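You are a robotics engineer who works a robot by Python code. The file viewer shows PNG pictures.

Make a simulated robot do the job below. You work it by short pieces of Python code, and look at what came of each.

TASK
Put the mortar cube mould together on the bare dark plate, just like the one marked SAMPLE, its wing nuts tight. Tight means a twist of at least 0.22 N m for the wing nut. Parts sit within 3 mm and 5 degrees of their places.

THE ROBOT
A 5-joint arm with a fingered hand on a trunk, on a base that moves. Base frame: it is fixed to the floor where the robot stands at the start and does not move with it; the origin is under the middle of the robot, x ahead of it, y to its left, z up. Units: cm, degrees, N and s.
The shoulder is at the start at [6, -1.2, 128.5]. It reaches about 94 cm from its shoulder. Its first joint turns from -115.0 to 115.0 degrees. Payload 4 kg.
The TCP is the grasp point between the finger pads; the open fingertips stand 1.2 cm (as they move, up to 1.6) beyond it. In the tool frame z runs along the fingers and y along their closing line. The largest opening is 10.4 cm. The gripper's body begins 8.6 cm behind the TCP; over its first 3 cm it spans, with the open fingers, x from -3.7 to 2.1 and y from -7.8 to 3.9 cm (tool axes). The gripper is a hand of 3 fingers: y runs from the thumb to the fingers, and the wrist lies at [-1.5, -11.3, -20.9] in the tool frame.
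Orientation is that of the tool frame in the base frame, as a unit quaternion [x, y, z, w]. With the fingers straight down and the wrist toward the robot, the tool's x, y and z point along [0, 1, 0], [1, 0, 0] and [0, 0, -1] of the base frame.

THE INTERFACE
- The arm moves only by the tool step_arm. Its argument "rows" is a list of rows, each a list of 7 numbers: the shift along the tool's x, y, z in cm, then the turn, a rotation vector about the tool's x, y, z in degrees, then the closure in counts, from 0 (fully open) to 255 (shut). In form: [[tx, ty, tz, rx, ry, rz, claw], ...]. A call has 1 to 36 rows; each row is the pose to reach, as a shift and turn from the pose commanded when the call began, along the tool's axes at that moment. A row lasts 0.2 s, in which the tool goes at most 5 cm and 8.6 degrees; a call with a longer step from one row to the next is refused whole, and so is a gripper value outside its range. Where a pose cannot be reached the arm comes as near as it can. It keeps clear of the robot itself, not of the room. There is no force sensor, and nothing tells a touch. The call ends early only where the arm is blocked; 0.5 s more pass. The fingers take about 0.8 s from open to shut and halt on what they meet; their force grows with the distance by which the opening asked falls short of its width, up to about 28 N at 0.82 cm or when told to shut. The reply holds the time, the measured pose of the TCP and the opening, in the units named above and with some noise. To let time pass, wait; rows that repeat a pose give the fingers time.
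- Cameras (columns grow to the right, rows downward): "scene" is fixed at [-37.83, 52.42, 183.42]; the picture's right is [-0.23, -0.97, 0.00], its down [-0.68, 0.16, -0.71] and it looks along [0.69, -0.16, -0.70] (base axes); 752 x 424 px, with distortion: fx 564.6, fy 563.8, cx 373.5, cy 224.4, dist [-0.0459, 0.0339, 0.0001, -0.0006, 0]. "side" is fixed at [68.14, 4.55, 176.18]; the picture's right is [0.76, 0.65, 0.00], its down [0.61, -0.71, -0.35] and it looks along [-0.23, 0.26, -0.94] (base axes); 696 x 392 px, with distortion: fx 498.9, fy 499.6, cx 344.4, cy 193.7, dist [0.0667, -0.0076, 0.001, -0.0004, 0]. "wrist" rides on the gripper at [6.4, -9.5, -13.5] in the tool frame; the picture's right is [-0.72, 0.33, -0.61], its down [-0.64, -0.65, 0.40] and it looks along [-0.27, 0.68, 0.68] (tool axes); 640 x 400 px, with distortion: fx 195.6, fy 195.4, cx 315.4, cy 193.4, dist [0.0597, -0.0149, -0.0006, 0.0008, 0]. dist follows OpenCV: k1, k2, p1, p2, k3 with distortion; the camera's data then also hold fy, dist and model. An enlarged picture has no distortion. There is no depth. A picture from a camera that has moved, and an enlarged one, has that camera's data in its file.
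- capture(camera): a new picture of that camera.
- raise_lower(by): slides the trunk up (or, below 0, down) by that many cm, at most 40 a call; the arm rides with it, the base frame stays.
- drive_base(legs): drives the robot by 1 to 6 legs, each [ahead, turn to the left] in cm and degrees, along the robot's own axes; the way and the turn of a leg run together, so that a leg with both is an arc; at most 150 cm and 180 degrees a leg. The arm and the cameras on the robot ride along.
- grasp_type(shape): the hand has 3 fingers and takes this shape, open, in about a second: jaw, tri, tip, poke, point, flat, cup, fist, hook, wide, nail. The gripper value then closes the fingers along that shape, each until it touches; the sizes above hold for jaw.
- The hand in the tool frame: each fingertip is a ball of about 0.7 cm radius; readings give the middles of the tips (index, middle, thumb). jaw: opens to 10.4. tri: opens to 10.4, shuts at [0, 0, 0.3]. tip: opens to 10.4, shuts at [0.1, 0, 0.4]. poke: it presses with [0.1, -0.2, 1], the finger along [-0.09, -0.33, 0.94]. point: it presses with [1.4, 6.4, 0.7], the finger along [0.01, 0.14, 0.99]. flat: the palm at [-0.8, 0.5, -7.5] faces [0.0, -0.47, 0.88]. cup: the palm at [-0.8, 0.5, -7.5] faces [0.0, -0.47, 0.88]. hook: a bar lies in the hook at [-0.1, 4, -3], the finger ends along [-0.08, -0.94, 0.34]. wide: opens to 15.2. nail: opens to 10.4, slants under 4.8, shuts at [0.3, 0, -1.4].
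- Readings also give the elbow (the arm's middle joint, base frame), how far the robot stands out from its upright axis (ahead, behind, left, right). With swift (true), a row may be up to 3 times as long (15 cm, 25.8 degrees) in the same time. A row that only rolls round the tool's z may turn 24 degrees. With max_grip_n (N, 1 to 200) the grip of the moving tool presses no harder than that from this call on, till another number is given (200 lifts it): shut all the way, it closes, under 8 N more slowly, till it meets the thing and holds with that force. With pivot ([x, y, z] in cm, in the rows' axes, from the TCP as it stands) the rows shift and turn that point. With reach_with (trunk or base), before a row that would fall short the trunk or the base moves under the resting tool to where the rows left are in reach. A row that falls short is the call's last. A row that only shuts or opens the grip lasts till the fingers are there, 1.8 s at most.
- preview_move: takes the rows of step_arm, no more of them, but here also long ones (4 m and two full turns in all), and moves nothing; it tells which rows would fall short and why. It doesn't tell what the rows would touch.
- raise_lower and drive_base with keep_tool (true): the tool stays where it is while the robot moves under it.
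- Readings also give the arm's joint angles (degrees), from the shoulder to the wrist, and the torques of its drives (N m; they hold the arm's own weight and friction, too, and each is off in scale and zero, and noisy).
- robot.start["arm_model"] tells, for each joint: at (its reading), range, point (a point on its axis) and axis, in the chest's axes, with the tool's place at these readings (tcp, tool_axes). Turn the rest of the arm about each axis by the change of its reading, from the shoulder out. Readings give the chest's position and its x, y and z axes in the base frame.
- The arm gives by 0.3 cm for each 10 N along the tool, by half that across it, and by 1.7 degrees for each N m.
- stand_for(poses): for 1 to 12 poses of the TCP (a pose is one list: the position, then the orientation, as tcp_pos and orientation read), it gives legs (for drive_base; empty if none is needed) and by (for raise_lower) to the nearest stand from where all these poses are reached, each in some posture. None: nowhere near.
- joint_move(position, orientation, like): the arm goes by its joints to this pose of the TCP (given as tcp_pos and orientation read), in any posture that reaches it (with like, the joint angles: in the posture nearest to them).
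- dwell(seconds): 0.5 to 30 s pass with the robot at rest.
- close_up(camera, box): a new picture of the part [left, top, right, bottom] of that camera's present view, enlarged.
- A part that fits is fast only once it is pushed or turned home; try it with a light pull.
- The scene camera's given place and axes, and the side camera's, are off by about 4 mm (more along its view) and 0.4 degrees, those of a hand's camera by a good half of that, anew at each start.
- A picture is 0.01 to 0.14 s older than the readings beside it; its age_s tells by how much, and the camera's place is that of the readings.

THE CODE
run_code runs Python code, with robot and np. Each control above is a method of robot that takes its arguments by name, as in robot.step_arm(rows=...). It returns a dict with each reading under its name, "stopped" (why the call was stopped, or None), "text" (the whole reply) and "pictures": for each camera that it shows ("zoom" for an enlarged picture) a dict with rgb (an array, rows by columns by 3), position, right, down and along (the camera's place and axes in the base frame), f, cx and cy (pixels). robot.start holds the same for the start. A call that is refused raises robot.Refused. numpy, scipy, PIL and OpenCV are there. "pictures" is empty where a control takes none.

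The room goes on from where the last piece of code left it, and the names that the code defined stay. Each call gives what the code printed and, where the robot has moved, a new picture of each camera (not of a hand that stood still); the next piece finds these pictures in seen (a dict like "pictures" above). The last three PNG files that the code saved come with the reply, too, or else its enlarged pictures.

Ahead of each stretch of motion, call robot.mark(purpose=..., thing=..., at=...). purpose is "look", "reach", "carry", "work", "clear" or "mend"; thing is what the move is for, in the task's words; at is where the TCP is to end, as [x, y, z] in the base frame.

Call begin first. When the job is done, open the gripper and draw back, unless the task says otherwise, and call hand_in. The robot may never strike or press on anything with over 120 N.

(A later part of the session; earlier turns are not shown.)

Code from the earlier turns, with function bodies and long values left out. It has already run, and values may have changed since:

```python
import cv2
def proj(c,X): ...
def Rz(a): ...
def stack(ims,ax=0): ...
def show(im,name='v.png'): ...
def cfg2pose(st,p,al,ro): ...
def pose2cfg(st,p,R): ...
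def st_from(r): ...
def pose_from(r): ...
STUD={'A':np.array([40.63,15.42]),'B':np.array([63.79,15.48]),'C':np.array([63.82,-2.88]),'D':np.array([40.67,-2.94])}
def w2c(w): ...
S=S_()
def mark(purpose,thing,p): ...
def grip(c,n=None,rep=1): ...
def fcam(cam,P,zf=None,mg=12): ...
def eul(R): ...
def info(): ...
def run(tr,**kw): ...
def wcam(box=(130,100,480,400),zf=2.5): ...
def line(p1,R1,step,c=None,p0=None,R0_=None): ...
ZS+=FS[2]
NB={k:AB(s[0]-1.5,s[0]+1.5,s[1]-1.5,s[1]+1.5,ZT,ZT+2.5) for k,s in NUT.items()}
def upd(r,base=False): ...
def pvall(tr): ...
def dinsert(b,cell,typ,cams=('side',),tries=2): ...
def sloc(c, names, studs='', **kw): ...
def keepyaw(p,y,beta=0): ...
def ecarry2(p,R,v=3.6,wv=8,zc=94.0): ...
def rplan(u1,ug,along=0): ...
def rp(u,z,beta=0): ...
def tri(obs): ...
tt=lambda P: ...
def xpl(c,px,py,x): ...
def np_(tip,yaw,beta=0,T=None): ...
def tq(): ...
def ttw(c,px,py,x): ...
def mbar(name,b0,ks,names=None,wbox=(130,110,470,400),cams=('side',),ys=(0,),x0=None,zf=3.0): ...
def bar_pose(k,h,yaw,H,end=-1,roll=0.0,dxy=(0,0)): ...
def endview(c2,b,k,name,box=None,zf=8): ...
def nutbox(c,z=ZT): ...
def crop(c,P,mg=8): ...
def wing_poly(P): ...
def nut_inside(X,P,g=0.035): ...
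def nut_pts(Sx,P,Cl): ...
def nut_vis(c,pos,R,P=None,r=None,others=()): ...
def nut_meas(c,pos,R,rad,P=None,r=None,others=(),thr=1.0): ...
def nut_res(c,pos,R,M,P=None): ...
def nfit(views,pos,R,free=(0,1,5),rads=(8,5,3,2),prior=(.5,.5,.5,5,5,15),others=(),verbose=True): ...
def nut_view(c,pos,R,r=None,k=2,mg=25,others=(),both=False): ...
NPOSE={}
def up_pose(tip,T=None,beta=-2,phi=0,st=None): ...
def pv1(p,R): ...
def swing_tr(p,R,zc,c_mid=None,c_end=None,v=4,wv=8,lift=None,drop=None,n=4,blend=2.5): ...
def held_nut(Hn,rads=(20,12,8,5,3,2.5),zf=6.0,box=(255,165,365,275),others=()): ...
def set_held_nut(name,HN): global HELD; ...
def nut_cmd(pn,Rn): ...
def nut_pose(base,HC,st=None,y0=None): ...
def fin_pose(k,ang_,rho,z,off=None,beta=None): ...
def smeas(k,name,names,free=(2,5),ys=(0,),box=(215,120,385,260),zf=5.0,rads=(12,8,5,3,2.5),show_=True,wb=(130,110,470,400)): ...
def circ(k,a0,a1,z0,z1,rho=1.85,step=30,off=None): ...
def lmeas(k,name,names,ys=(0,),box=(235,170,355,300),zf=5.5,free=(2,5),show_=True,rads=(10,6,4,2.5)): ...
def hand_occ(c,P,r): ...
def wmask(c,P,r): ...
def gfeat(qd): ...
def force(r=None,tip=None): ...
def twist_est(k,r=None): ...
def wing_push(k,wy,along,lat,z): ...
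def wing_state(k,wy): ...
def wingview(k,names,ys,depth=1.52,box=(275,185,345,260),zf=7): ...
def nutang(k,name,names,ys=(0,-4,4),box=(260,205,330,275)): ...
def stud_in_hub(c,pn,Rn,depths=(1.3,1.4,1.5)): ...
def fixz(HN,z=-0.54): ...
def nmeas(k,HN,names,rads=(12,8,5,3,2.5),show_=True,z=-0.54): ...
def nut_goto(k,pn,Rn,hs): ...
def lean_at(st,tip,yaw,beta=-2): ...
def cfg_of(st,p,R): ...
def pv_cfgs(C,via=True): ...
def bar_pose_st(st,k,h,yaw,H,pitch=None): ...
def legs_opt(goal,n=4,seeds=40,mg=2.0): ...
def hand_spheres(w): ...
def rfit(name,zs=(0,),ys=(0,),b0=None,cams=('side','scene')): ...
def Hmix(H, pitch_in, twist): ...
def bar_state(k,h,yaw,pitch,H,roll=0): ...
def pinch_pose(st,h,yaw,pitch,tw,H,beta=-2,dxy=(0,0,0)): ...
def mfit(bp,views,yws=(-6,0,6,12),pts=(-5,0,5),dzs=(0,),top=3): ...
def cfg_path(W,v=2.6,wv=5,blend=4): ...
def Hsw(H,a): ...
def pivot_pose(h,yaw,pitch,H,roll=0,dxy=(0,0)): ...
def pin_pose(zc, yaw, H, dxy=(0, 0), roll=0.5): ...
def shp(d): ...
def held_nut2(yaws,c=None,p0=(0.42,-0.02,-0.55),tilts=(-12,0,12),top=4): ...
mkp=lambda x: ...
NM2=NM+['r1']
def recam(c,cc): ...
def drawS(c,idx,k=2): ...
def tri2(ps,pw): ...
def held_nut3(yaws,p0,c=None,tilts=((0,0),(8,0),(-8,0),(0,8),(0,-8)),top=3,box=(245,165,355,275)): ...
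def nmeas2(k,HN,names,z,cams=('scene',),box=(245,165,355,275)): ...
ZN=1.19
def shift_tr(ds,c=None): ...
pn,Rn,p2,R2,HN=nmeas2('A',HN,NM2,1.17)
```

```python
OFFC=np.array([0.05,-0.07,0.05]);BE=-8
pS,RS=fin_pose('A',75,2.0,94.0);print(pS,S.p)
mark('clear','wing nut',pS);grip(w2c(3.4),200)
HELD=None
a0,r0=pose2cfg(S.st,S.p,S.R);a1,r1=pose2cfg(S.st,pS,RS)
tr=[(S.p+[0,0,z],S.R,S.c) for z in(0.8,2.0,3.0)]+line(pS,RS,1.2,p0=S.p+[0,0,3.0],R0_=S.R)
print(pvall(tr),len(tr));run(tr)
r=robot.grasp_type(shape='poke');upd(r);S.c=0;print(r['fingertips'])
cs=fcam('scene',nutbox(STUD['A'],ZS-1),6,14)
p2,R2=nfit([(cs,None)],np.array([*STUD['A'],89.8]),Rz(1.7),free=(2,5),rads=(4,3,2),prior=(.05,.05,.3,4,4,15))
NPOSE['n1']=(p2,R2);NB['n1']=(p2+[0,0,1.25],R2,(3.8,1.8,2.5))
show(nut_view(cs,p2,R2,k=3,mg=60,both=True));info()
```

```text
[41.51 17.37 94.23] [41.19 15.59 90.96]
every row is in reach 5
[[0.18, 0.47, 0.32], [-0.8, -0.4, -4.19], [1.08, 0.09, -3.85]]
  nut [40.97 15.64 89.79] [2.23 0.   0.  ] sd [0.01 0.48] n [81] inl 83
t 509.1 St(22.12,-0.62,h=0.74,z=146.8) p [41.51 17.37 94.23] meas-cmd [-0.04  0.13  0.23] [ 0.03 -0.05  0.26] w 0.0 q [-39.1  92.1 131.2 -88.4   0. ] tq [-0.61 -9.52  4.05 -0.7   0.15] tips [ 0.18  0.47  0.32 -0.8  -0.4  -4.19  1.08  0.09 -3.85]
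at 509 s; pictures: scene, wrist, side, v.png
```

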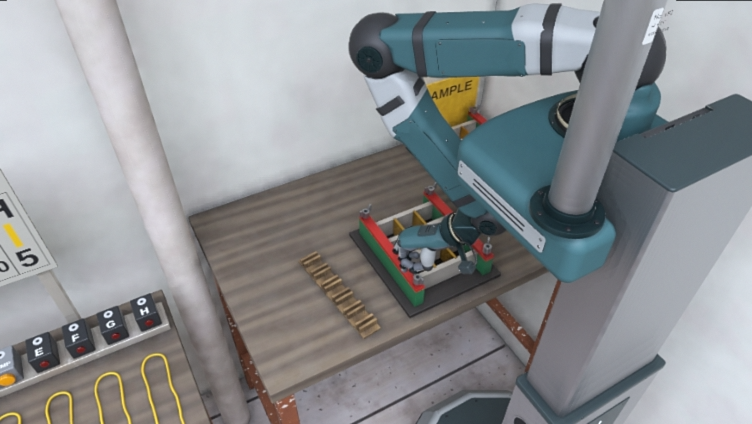

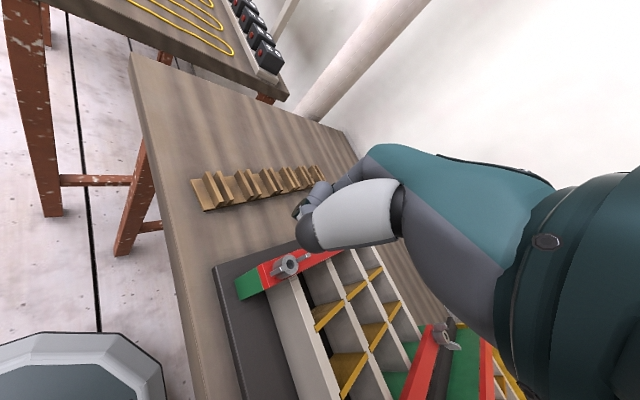

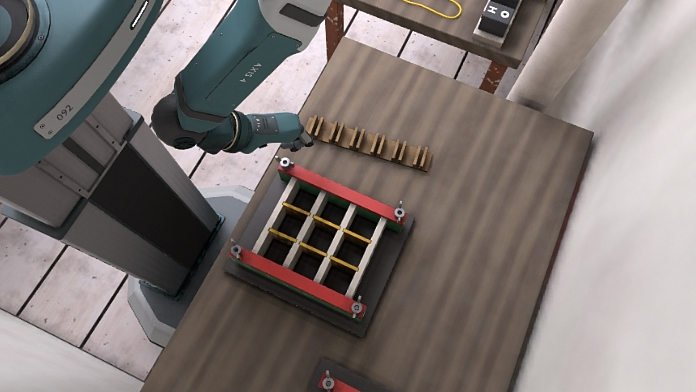

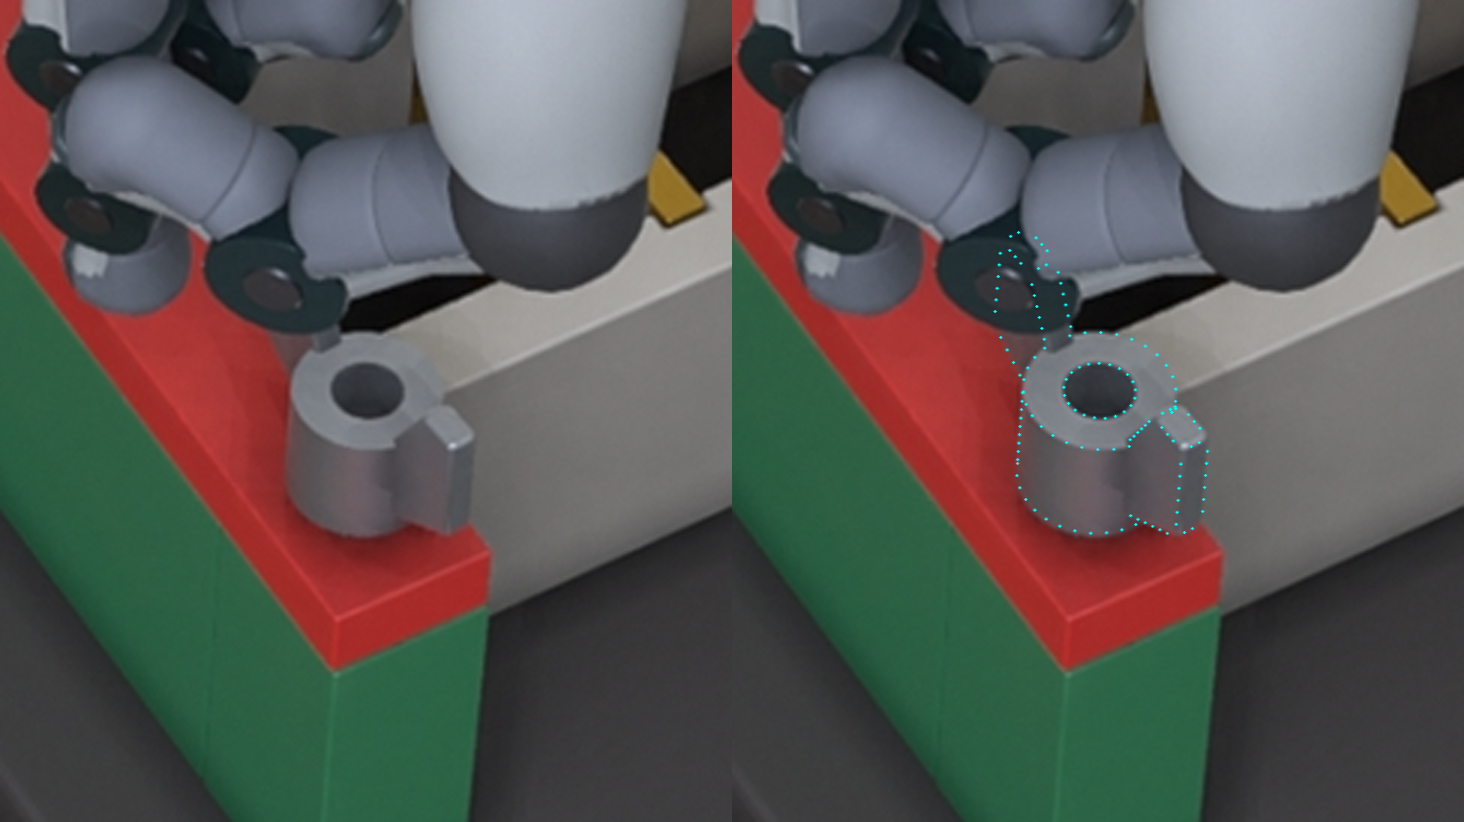

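```python
ZB=89.79+1.68
mark('work','wing nut',fin_pose('A',60,1.9,ZB)[0])
tr=[(*fin_pose('A',a,rho,z),0) for a,rho,z in[(75,2.0,93.6),(74,2.0,93.0),(71,1.95,92.3),(66,1.9,91.7),(60,1.87,ZB)]]
print(pvall(tr+circ('A',60,-300,ZB,ZB)));run(tr);info()
pn,Rn=lmeas('A','n1',NM2)
cs=fcam('scene',nutbox(STUD['A'],ZS-1),6,14);show(nut_view(cs,*NPOSE['n1'],k=3,mg=50,both=False),'b.png');print(twist_est('A'))
```

```text
every row is in reach
t 510.5 St(22.12,-0.62,h=0.74,z=146.8) p [41.92 17.05 91.7 ] meas-cmd [-0.03 -0.1   0.09] [ 0.11  0.01 -0.1 ] w 0.0 q [-37.8  95.8 126.4 -87.3   0. ] tq [-0.23 -9.87  3.91 -0.75  0.08] tips [ 0.25 -0.02  0.31 -0.93 -0.39 -4.72  0.59 -0.27 -4.09]
  sloc inl 350 drot 0.12 dpos 0.21 tcp-cmd [ 0.04 -0.06  0.03]
  nut [40.97 15.64 89.71] [2.35 0.   0.  ] sd [0.01 0.15] n [67] inl 38
  nut depth 0.95 yaw 2.4 | index: ang 61 rho 1.82 h 1.64
(array([-0.32,  1.11, -0.46]), np.float64(0.013505159798008103), np.float64(62.696493635813255), np.float64(1.7121727683719372))
at 511 s; pictures: scene, wrist, side, v.png, b.png
```

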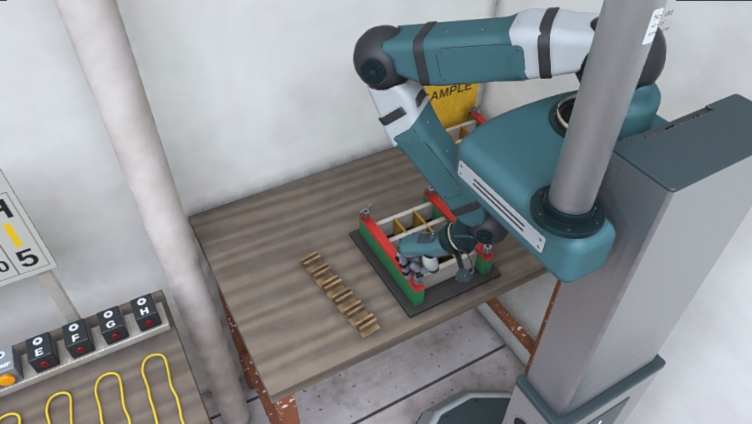

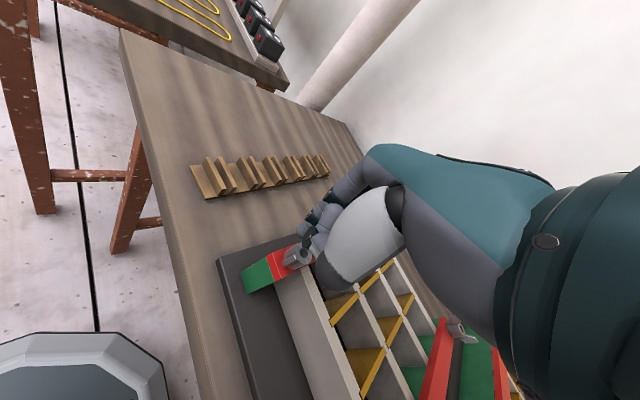

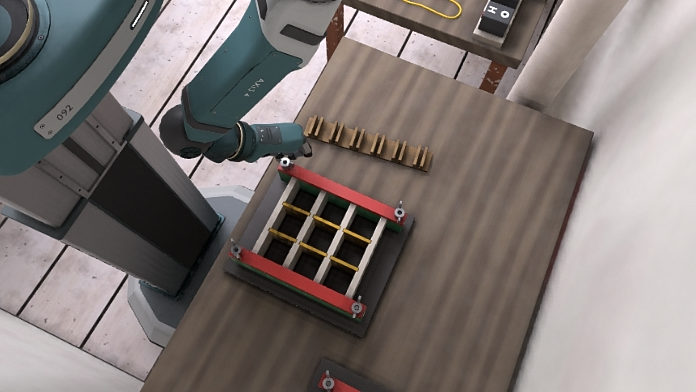

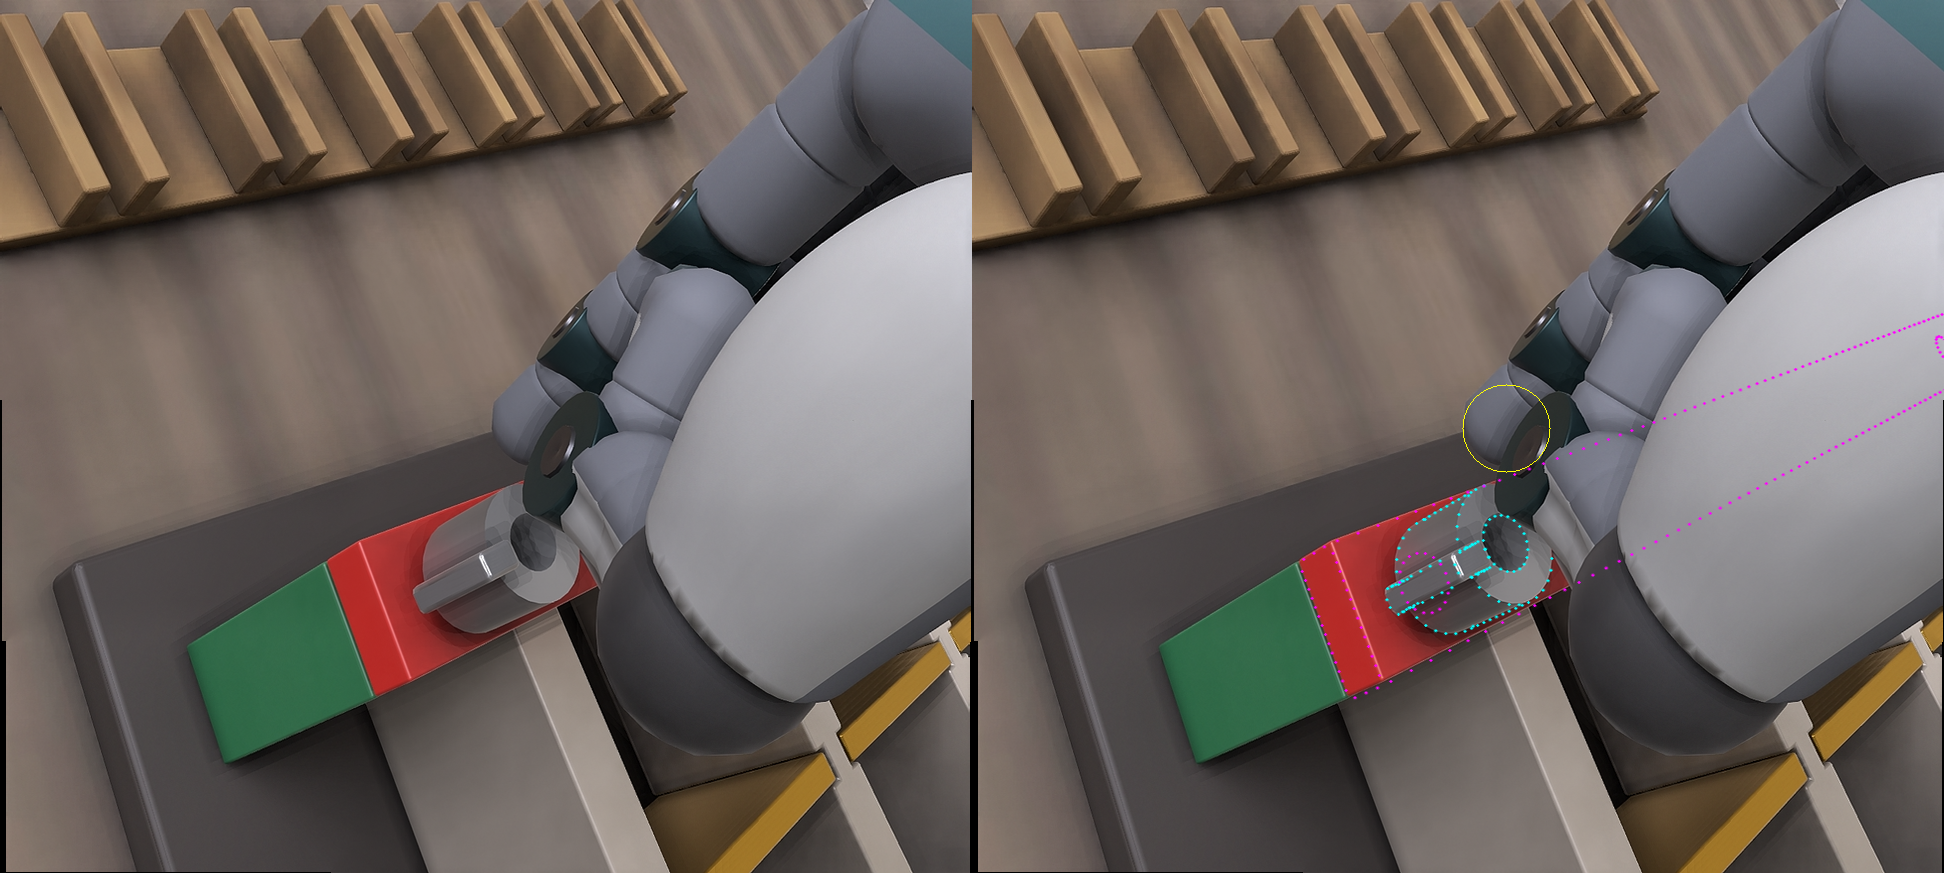

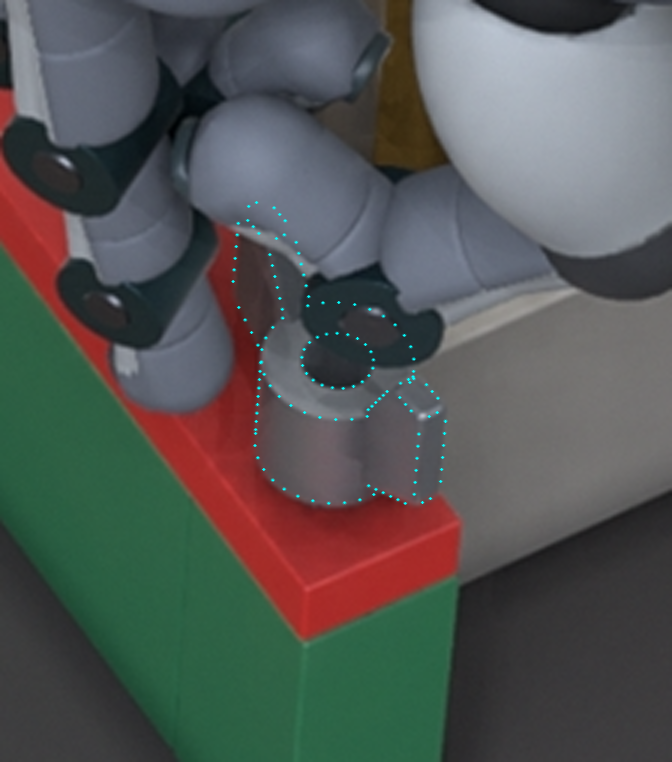

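```python
ZB=89.79+1.75
tr=circ('A',60,-1020,ZB,ZB-0.365,rho=1.85);print(len(tr));run(tr);info();print(twist_est('A'))
def fnut(k,name,yaw,z,cams=('scene','side'),ys=(0,-10,10),show_=True):
    cs=[fcam(cm,nutbox(STUD[k],ZS-1.4),6,14) for cm in cams];best=None
    for y in ys:
        ps=nfit([(x,None) for x in cs],np.array([*STUD[k],z]),Rz(yaw+y),free=(2,5),rads=(4,3,2),prior=(.05,.05,.3,4,4,15),verbose=False)
        if best is None or nfit.inl>best[0]: best=(nfit.inl,ps)
    p2,R2=best[1];y=eul(R2)[0];y=yaw+(y-yaw+180)%360-180;print('  fixed cams: z %.3f yaw %.1f inl %d'%(p2[2],y,best[0]));NPOSE[name]=(p2,R2)
    if show_: show(stack([nut_view(x,p2,R2,k=3 if cm=='scene' else 2.4,mg=35,both=True) for x,cm in zip(cs,cams)]),'b.png')
    return p2[2],y
z,y=fnut('A','n1',-1047,89.43);print('turned',2.3-y)
```

```text
36
t 518.2 St(22.12,-0.62,h=0.74,z=146.8) p [41.91 17.03 91.4 ] meas-cmd [-0.1  -0.17  0.02] [ 0.11  0.01 -0.08] w 0.0 q [-37.8  96.4 125.9 -87.2   0. ] tq [  0.23 -10.33   2.92  -0.89  -0.05] tips [ 0.28 -0.22  0.22 -0.93 -0.39 -4.72  0.64 -0.42 -4.14]
(array([-3.16,  1.75,  1.24]), np.float64(0.051280501282860345), np.float64(68.40601515323128), np.float64(1.4314832844700485))
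  fixed cams: z 89.429 yaw -1039.5 inl 140
turned 1041.806831832774
at 518 s; pictures: scene, wrist, side, b.png
```

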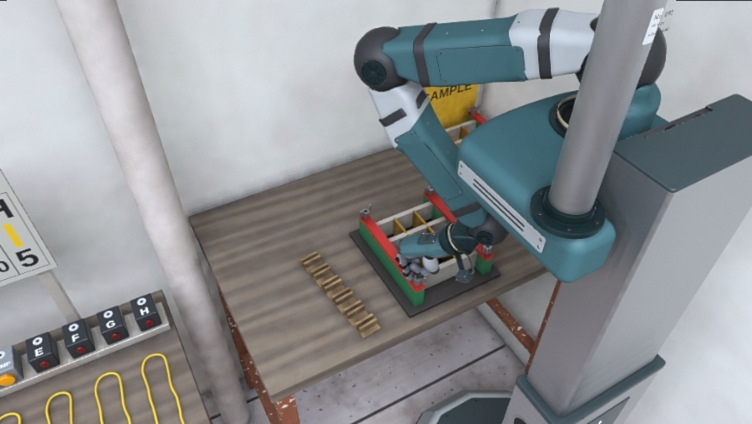

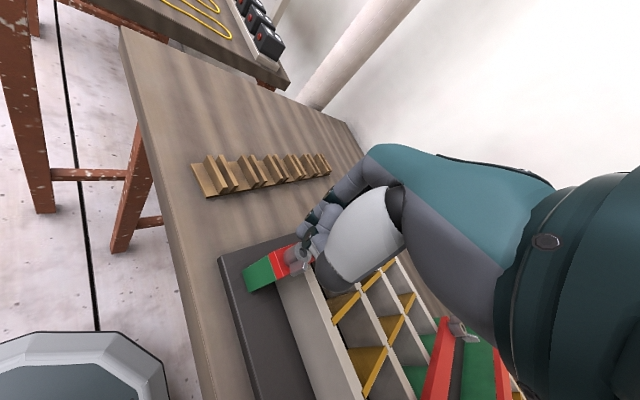

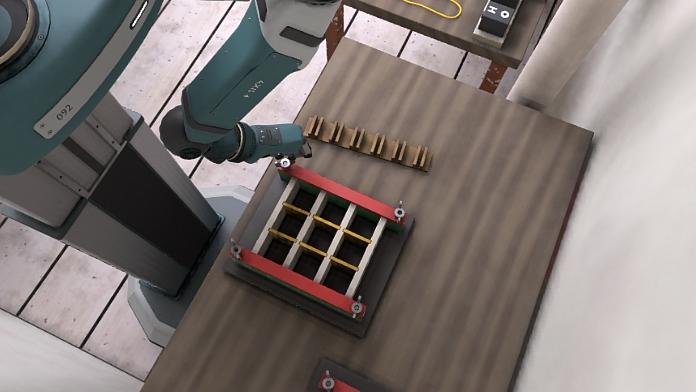

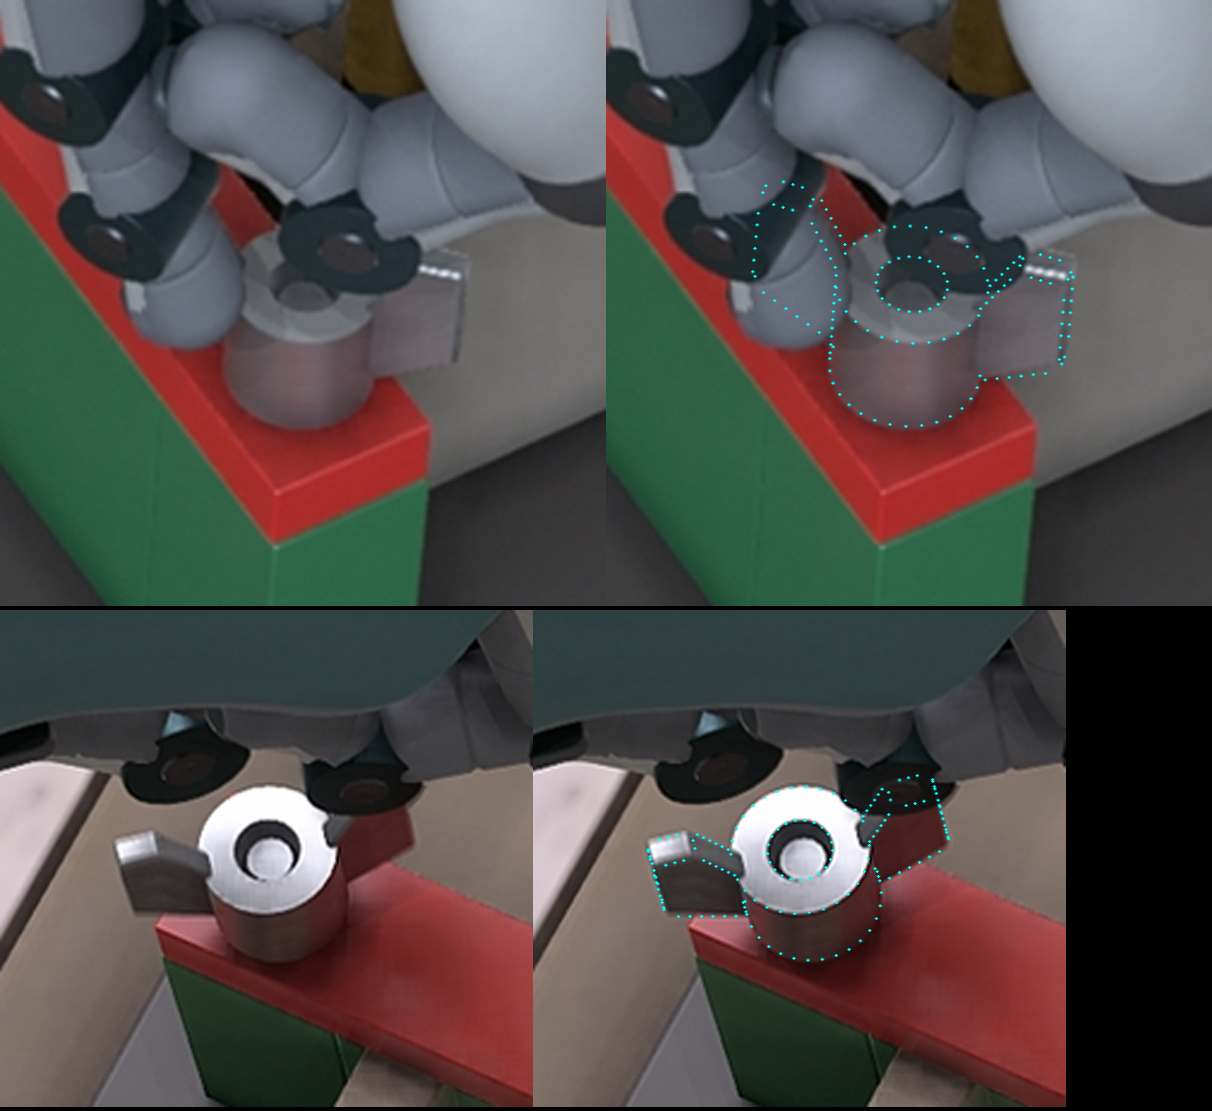

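```python
def zfin(N): return 89.79+1.75-0.125*N/360
def tang(k):
    F,P=force();d=P[:2]-STUD[k];t=np.array([-d[1],d[0]])/np.hypot(*d);return F[:2]@t,F,np.degrees(np.arctan2(d[1],d[0])),np.hypot(*d)
def step_turn(k,a,a_y0,step=18,fmax=8,nmax=12,rho=1.85):
    for i in range(nmax):
        a-=step;N=a_y0+22-a
        if not run([(*fin_pose(k,a,rho,zfin(min(N,1400))),0)]): break
        ft,F,an,rh=tang(k);print('  a %.0f (%.0f) N~%.0f  Ft %.1f F %s tip ang %.0f rho %.2f'%(a,a%360,N,ft,F.round(1),an%360,rh),S.r['fingertips'][0],S.r['time_s'])
        if ft>fmax: break
    return a
aA=-1240
run(circ('A',-1020,aA,zfin(1042),zfin(1262)));print(tang('A'),S.r['fingertips'][0])
z,y=fnut('A','n1',aA-22,89.35);print('turned',2.3-y)
```

```text
(np.float64(2.520904657148856), array([-0.68, -3.  ,  1.59]), np.float64(-157.74290514513063), np.float64(3.0135897413387647)) [0.42, -0.82, -0.26]
  fixed cams: z 89.349 yaw -1248.3 inl 130
turned 1250.5704131178516
at 521 s; pictures: scene, wrist, side, b.png
```

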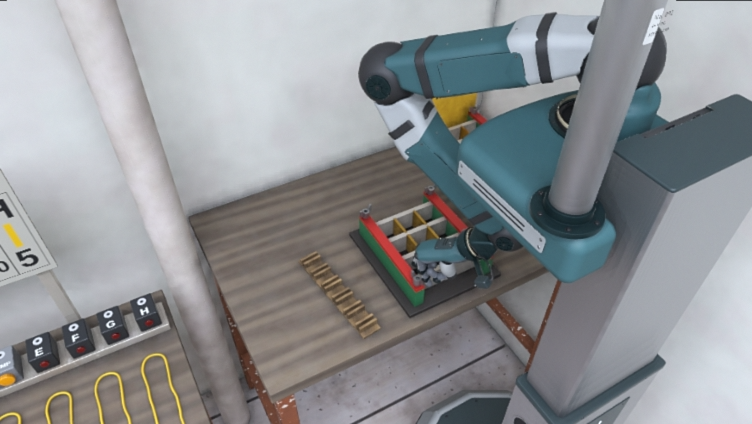

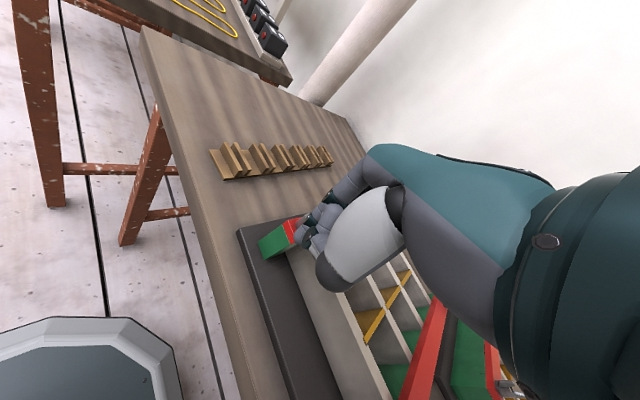

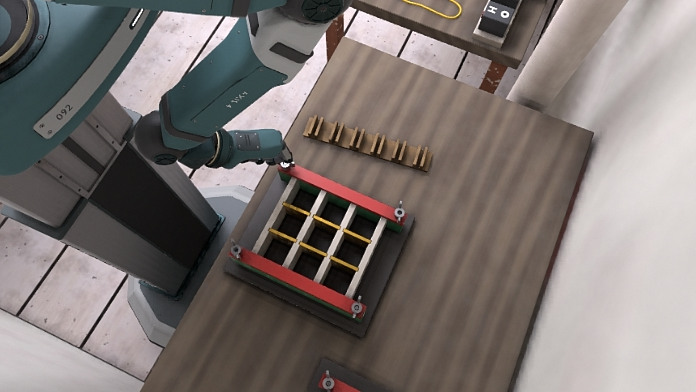

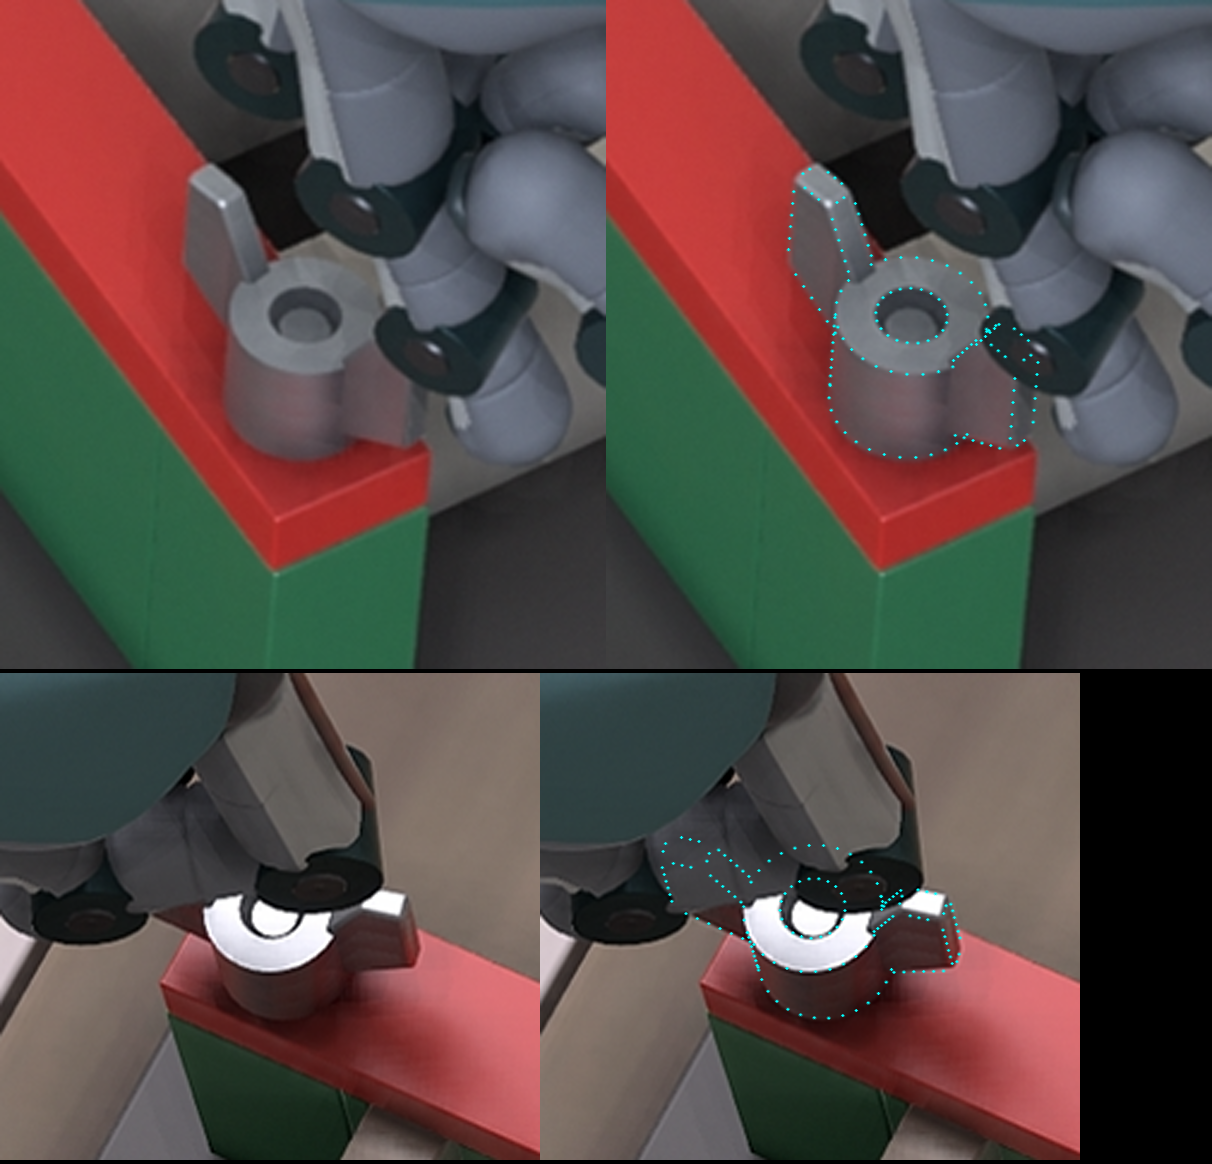

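```python
for r in S.log:
    if r.get('shape')=='poke':
        try: F=force(r)[0].round(1)
        except: F=None
        print(r['time_s'],r['fingertips'],r['grip_width'])
print(S.r['text'])
cs=fcam('scene',[S.p+S.R@[x,y,z] for x in(-2,2) for y in(-4,5) for z in(3,-7)],6,6)
q=proj(cs,(S.p+S.R@[0,0,-2])[None])[0];x,y=q.astype(int);im=cs['rgb'][max(0,y-170):y+150,max(0,x-170):x+170];show(cv2.resize(im,None,fx=3,fy=3,interpolation=cv2.INTER_CUBIC),'a.png')
c=wcam((255,150,375,290),5.0);show(c['rgb'],'b.png')
```

```text
397.8 [[0.11, 0.59, 0.51], [-0.92, -0.23, -4.07], [1.11, 0.12, -3.96]] 0.0
398.9 [[0.23, 0.08, 0.29], [-0.9, -0.42, -4.65], [0.57, -0.24, -4.11]] 0.0
402.4 [[0.23, 0.08, 0.29], [-0.9, -0.42, -4.65], [0.57, -0.24, -4.11]] 0.0
407.7 [[0.11, 0.06, 0.3], [-0.9, -0.42, -4.65], [0.57, -0.24, -4.11]] 0.0
410.5 [[0.34, 0.0, 0.36], [-0.9, -0.42, -4.65], [0.57, -0.24, -4.11]] 0.0
411.6 [[0.24, -0.1, 0.28], [-0.9, -0.42, -4.65], [0.57, -0.24, -4.11]] 0.0
412.6 [[0.34, -0.25, 0.22], [-0.9, -0.42, -4.65], [0.52, -0.43, -4.09]] 0.0
413.7 [[0.3, -0.51, 0.17], [-0.9, -0.42, -4.65], [0.52, -0.43, -4.09]] 0.0
415.5 [[0.3, 0.13, 0.27], [-0.9, -0.42, -4.65], [0.57, -0.3, -4.17]] 0.0
416.6 [[0.21, 0.24, 0.38], [-0.9, -0.42, -4.65], [0.57, -0.3, -4.17]] 0.0
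417.7 [[0.17, 0.46, 0.31], [-0.9, -0.42, -4.65], [0.57, -0.3, -4.17]] 0.0
419.0 [[0.35, -0.31, 0.16], [-0.9, -0.42, -4.65], [0.55, -0.49, -4.12]] 0.0
509.1 [[0.18, 0.47, 0.32], [-0.8, -0.4, -4.19], [1.08, 0.09, -3.85]] 0.0
510.5 [[0.25, -0.02, 0.31], [-0.93, -0.39, -4.72], [0.59, -0.27, -4.09]] 0.0
518.2 [[0.28, -0.22, 0.22], [-0.93, -0.39, -4.72], [0.64, -0.42, -4.14]] 0.0
520.5 [[0.42, -0.82, -0.26], [-0.93, -0.39, -4.72], [0.64, -0.42, -4.14]] 0.0
time_s: 520.5
tcp_pos: [33.76, 24.61, 91.38]
orientation: [0.311, 0.948, 0.067, 0.023]
grip_width: 0.0
shape: poke
fingertips: [[0.42, -0.82, -0.26], [-0.93, -0.39, -4.72], [0.64, -0.42, -4.14]]
joint angles: [-37.5, 100.7, 0.0, 127.6, 0.0, -93.4, 0.0]
joint torques: [-0.77, -9.77, -0.01, 3.03, -0.03, -1.09, 0.24]
elbow: [40.74, 31.46, 136.9]
joints allow a turn about the tool's z of: [0.0, 0.0]
trunk travel left (down, up): [-98.1, 0.9]
robot x, y, heading: [15.85, 3.64, 16.1]
stands out: [40.3, 28.6, 32.6, 32.6]
chest position: [15.7, 3.61, 146.81]
chest axes: [[0.9601, 0.2796, 0.0001], [-0.2796, 0.9601, 0.0001], [-0.0001, -0.0001, 1.0]]
at 521 s; pictures: a.png, b.png
```

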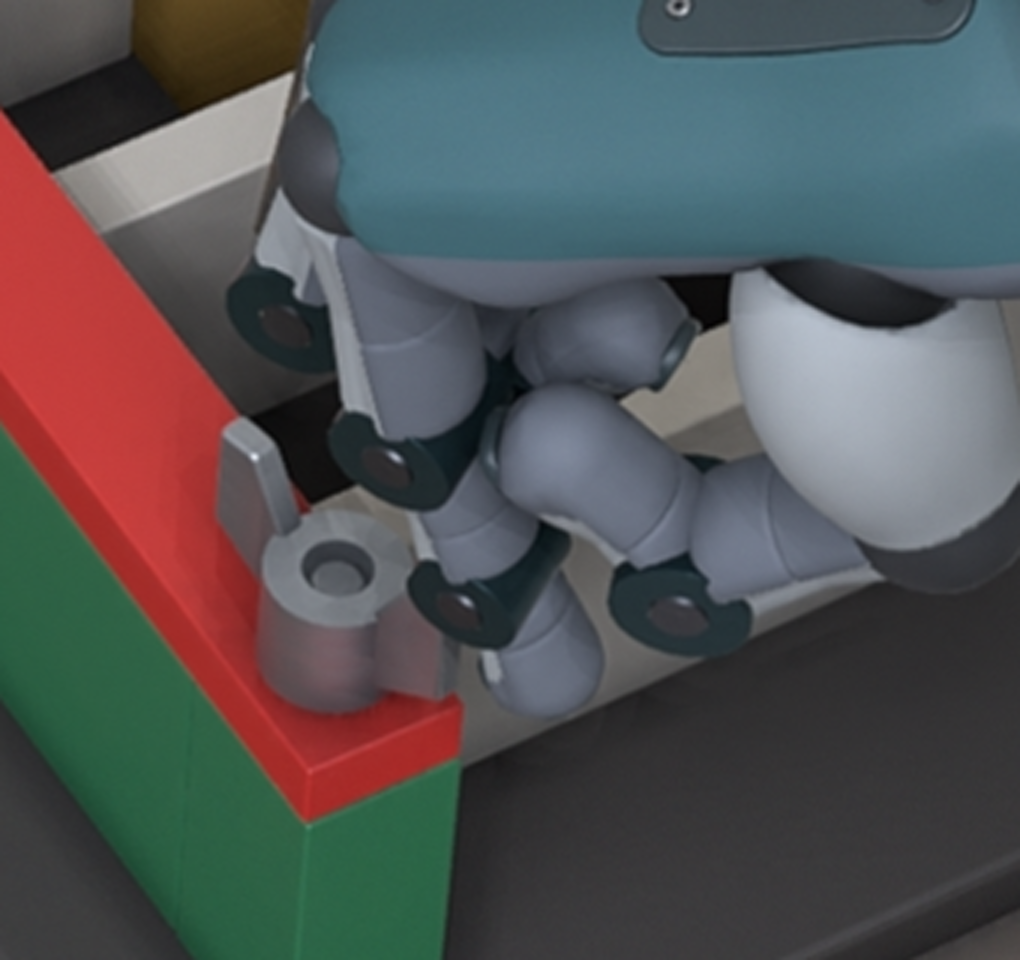

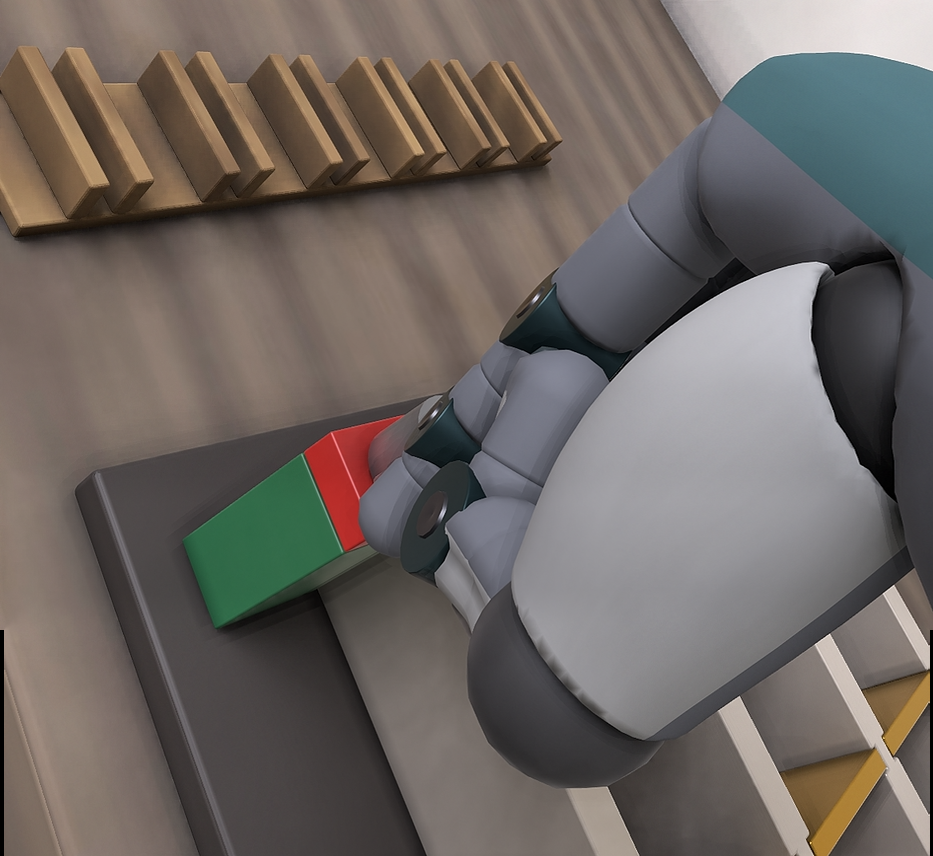

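```python
aA=-1208
mark('mend','wing nut',fin_pose('A',aA,1.8,zfin(1250))[0])
run(circ('A',-1240,aA,zfin(1250),zfin(1250),rho=1.8,step=16));print(tang('A'),S.r['fingertips'],S.r['time_s'])
z,y=fnut('A','n1',-1248,89.35);print('turned',2.3-y)
```

```text
(np.float64(-1.6644449780815371), array([-0.91,  1.48,  0.26]), np.float64(-132.13904291305616), np.float64(1.9875082337188854)) [[0.22, 0.06, 0.28], [-0.93, -0.39, -4.72], [0.64, -0.42, -4.14]] 521.4
  fixed cams: z 89.343 yaw -1248.2 inl 128
turned 1250.5265292519139
at 521 s; pictures: scene, wrist, side, b.png
```

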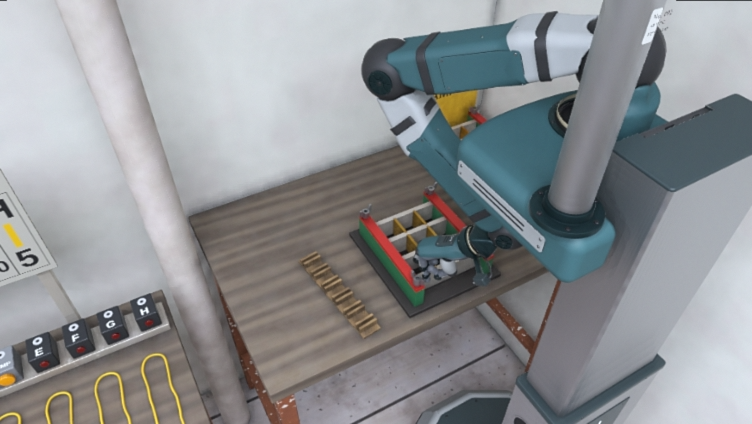

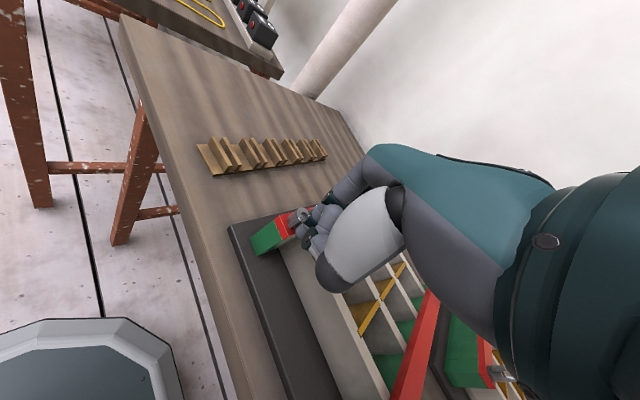

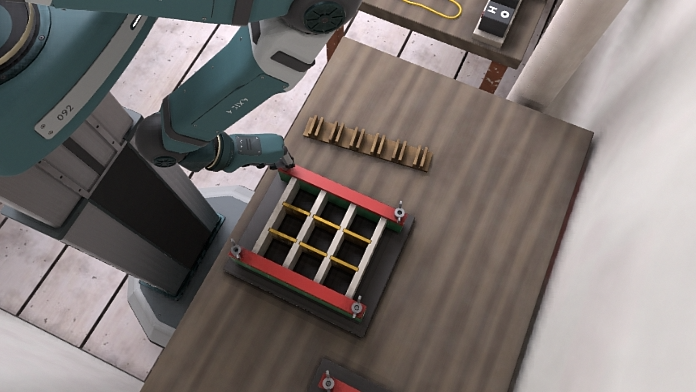

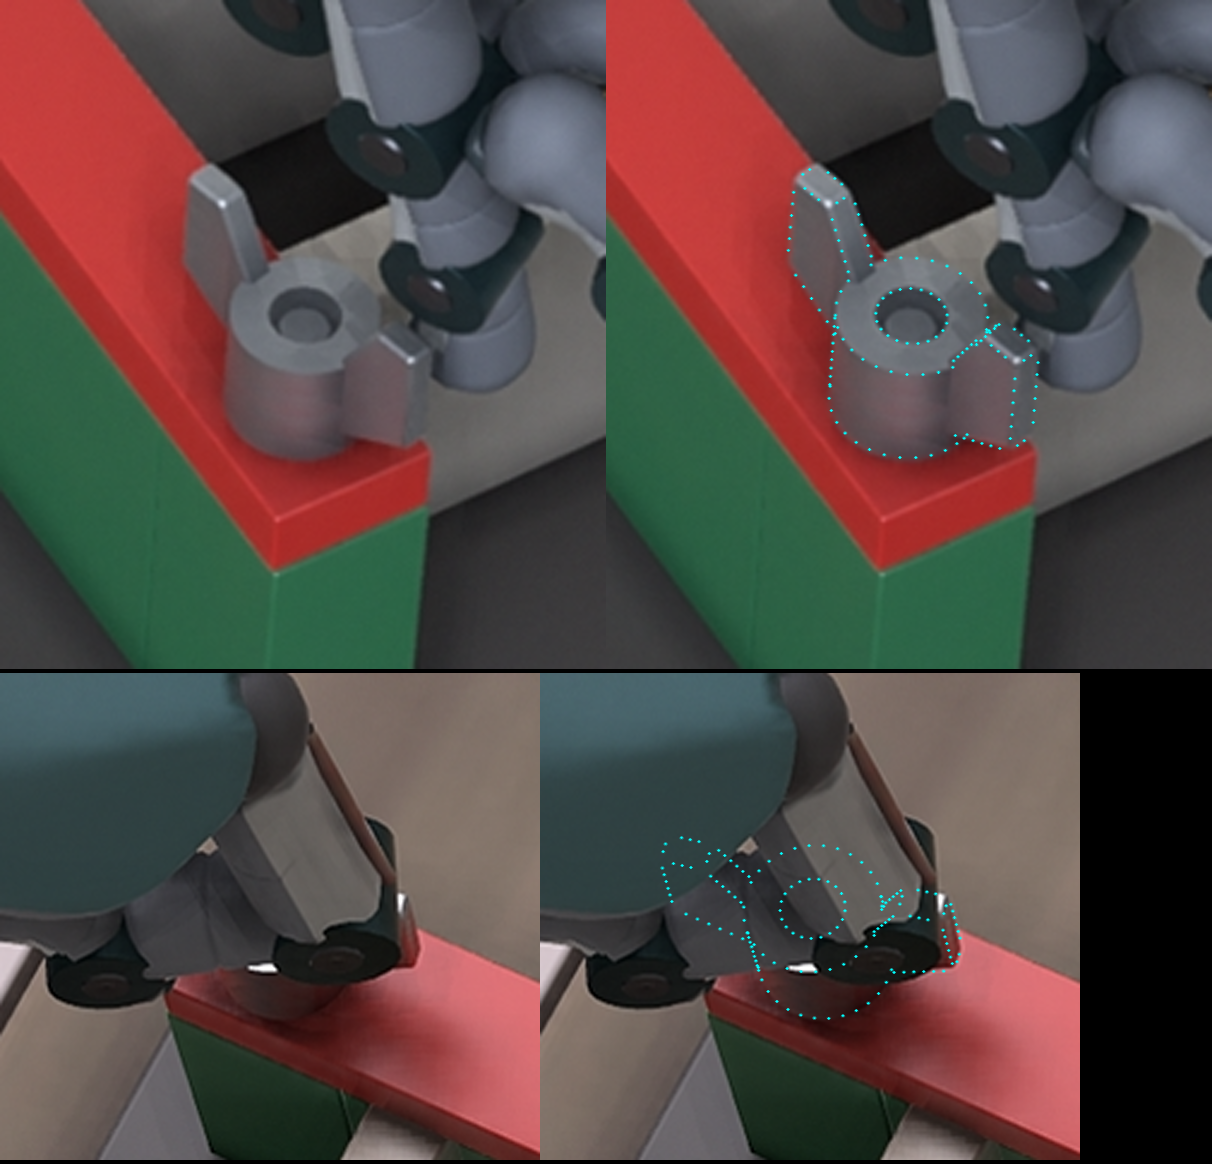

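```python
def force_r(r):
    keep=S.st;S.st=st_from(r)
    try: F,P=force(r)
    finally: S.st=keep
    p,R=pose_from(r);return F,P,R.T@F,force.d.copy(),force.res.copy()
for r in S.log:
    if r.get('shape')=='poke':
        F,P,Ft,d,res=force_r(r);k='C' if r['time_s']<450 else 'A';dd=P[:2]-STUD[k]
        print(r['time_s'],'tip',r['fingertips'][0],'Ftool',Ft.round(1),'ang %.0f rho %.2f z %.2f'%(np.degrees(np.arctan2(dd[1],dd[0]))%360,np.hypot(*dd),P[2]),'d',d.round(2),'toolaz %.0f'%np.degrees(np.arctan2(*pose_from(r)[1][1::-1,1])))
```

```text
397.8 tip [0.11, 0.59, 0.51] Ftool [-0.4  0.6 -0.1] ang 321 rho 2.43 z 94.79 d [-0.17  0.25  0.32  0.17 -0.01] toolaz -40
398.9 tip [0.23, 0.08, 0.29] Ftool [-1.   0.6  0.7] ang 334 rho 1.85 z 92.88 d [-0.28  0.37  0.31 -0.01  0.04] toolaz -40
402.4 tip [0.23, 0.08, 0.29] Ftool [2.6 0.8 0.4] ang 300 rho 1.91 z 91.26 d [ 0.63  0.5   0.41  0.1  -0.13] toolaz -42
407.7 tip [0.11, 0.06, 0.3] Ftool [ 1.9  0.1 -1.6] ang 300 rho 1.97 z 91.14 d [ 0.6   0.51 -0.21  0.16 -0.07] toolaz -42
410.5 tip [0.34, 0.0, 0.36] Ftool [2.  1.  0.9] ang 300 rho 1.86 z 90.84 d [ 0.45  0.4   0.6   0.1  -0.11] toolaz -42
411.6 tip [0.24, -0.1, 0.28] Ftool [ 1.3  0.  -1.1] ang 208 rho 1.74 z 90.79 d [ 0.3   0.06 -0.09  0.16 -0.07] toolaz -44
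412.6 tip [0.34, -0.25, 0.22] Ftool [-12.   -4.2  -2.9] ang 127 rho 2.27 z 90.94 d [-2.5  -1.75 -2.44 -0.59  0.58] toolaz -39
413.7 tip [0.3, -0.51, 0.17] Ftool [-19.6 -12.8  -7.9] ang 129 rho 2.32 z 91.01 d [-3.63 -4.98 -7.52 -2.04  1.11] toolaz -39
415.5 tip [0.3, 0.13, 0.27] Ftool [0.8 0.3 0.1] ang 317 rho 2.03 z 90.86 d [ 0.21  0.21  0.12  0.01 -0.04] toolaz -41
416.6 tip [0.21, 0.24, 0.38] Ftool [ 2.9  3.6 -0.5] ang 300 rho 1.62 z 90.99 d [ 0.48  1.9   1.77  0.87 -0.24] toolaz -41
417.7 tip [0.17, 0.46, 0.31] Ftool [12.5 11.3  1.8] ang 296 rho 1.60 z 91.14 d [ 2.4   5.01  6.01  2.35 -0.83] toolaz -42
419.0 tip [0.35, -0.31, 0.16] Ftool [-0.6  0.  -1. ] ang 331 rho 2.22 z 95.17 d [-0.16  0.54 -0.19  0.03  0.01] toolaz -40
509.1 tip [0.18, 0.47, 0.32] Ftool [-0.6  0.7  0.2] ang 71 rho 2.44 z 94.21 d [-0.21  0.23  0.39  0.16  0.  ] toolaz 40
510.5 tip [0.25, -0.02, 0.31] Ftool [1.1 0.4 0.5] ang 63 rho 1.71 z 91.48 d [ 0.17 -0.31  0.39  0.11 -0.07] toolaz 38
518.2 tip [0.28, -0.22, 0.22] Ftool [ 3.3 -1.2 -1.4] ang 68 rho 1.43 z 91.17 d [ 0.63 -0.82 -0.62 -0.04 -0.2 ] toolaz 38
520.5 tip [0.42, -0.82, -0.26] Ftool [-1.9 -2.1 -1.9] ang 202 rho 3.01 z 91.52 d [-0.37 -1.   -1.24 -0.23  0.09] toolaz 38
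521.4 tip [0.22, 0.06, 0.28] Ftool [ 1.7  0.2 -0.2] ang 228 rho 1.99 z 91.20 d [ 0.39 -0.31  0.22  0.16 -0.07] toolaz 36
at 521 s; pictures: none, as the robot has not moved
```

```python
mark('work','wing nut',fin_pose('A',-1330,1.75,zfin(1350))[0])
aA=step_turn('A',-1210,2.3,step=18,fmax=7,nmax=4,rho=1.74)
z,y=fnut('A','n1',aA-22,89.32);print('turned',2.3-y)
```

```text
a -1228 (212) N~1252  Ft 2.3 F [ 1.  -2.   0.8] tip ang 210 rho 1.86 [0.22, 0.06, 0.28] 522.1
  a -1246 (194) N~1270  Ft 2.9 F [ 0.5 -2.8  1.6] tip ang 195 rho 2.22 [0.32, -0.2, 0.23] 522.8
  a -1264 (176) N~1288  Ft 2.4 F [-0.6 -2.4  1. ] tip ang 182 rho 1.98 [0.23, -0.19, 0.16] 523.5
  a -1282 (158) N~1306  Ft 1.3 F [-2.2 -0.6  1.5] tip ang 161 rho 1.97 [0.2, 0.09, 0.28] 524.4
  fixed cams: z 89.318 yaw -1314.0 inl 107
turned 1316.2677120893454
at 524 s; pictures: scene, wrist, side, b.png
```

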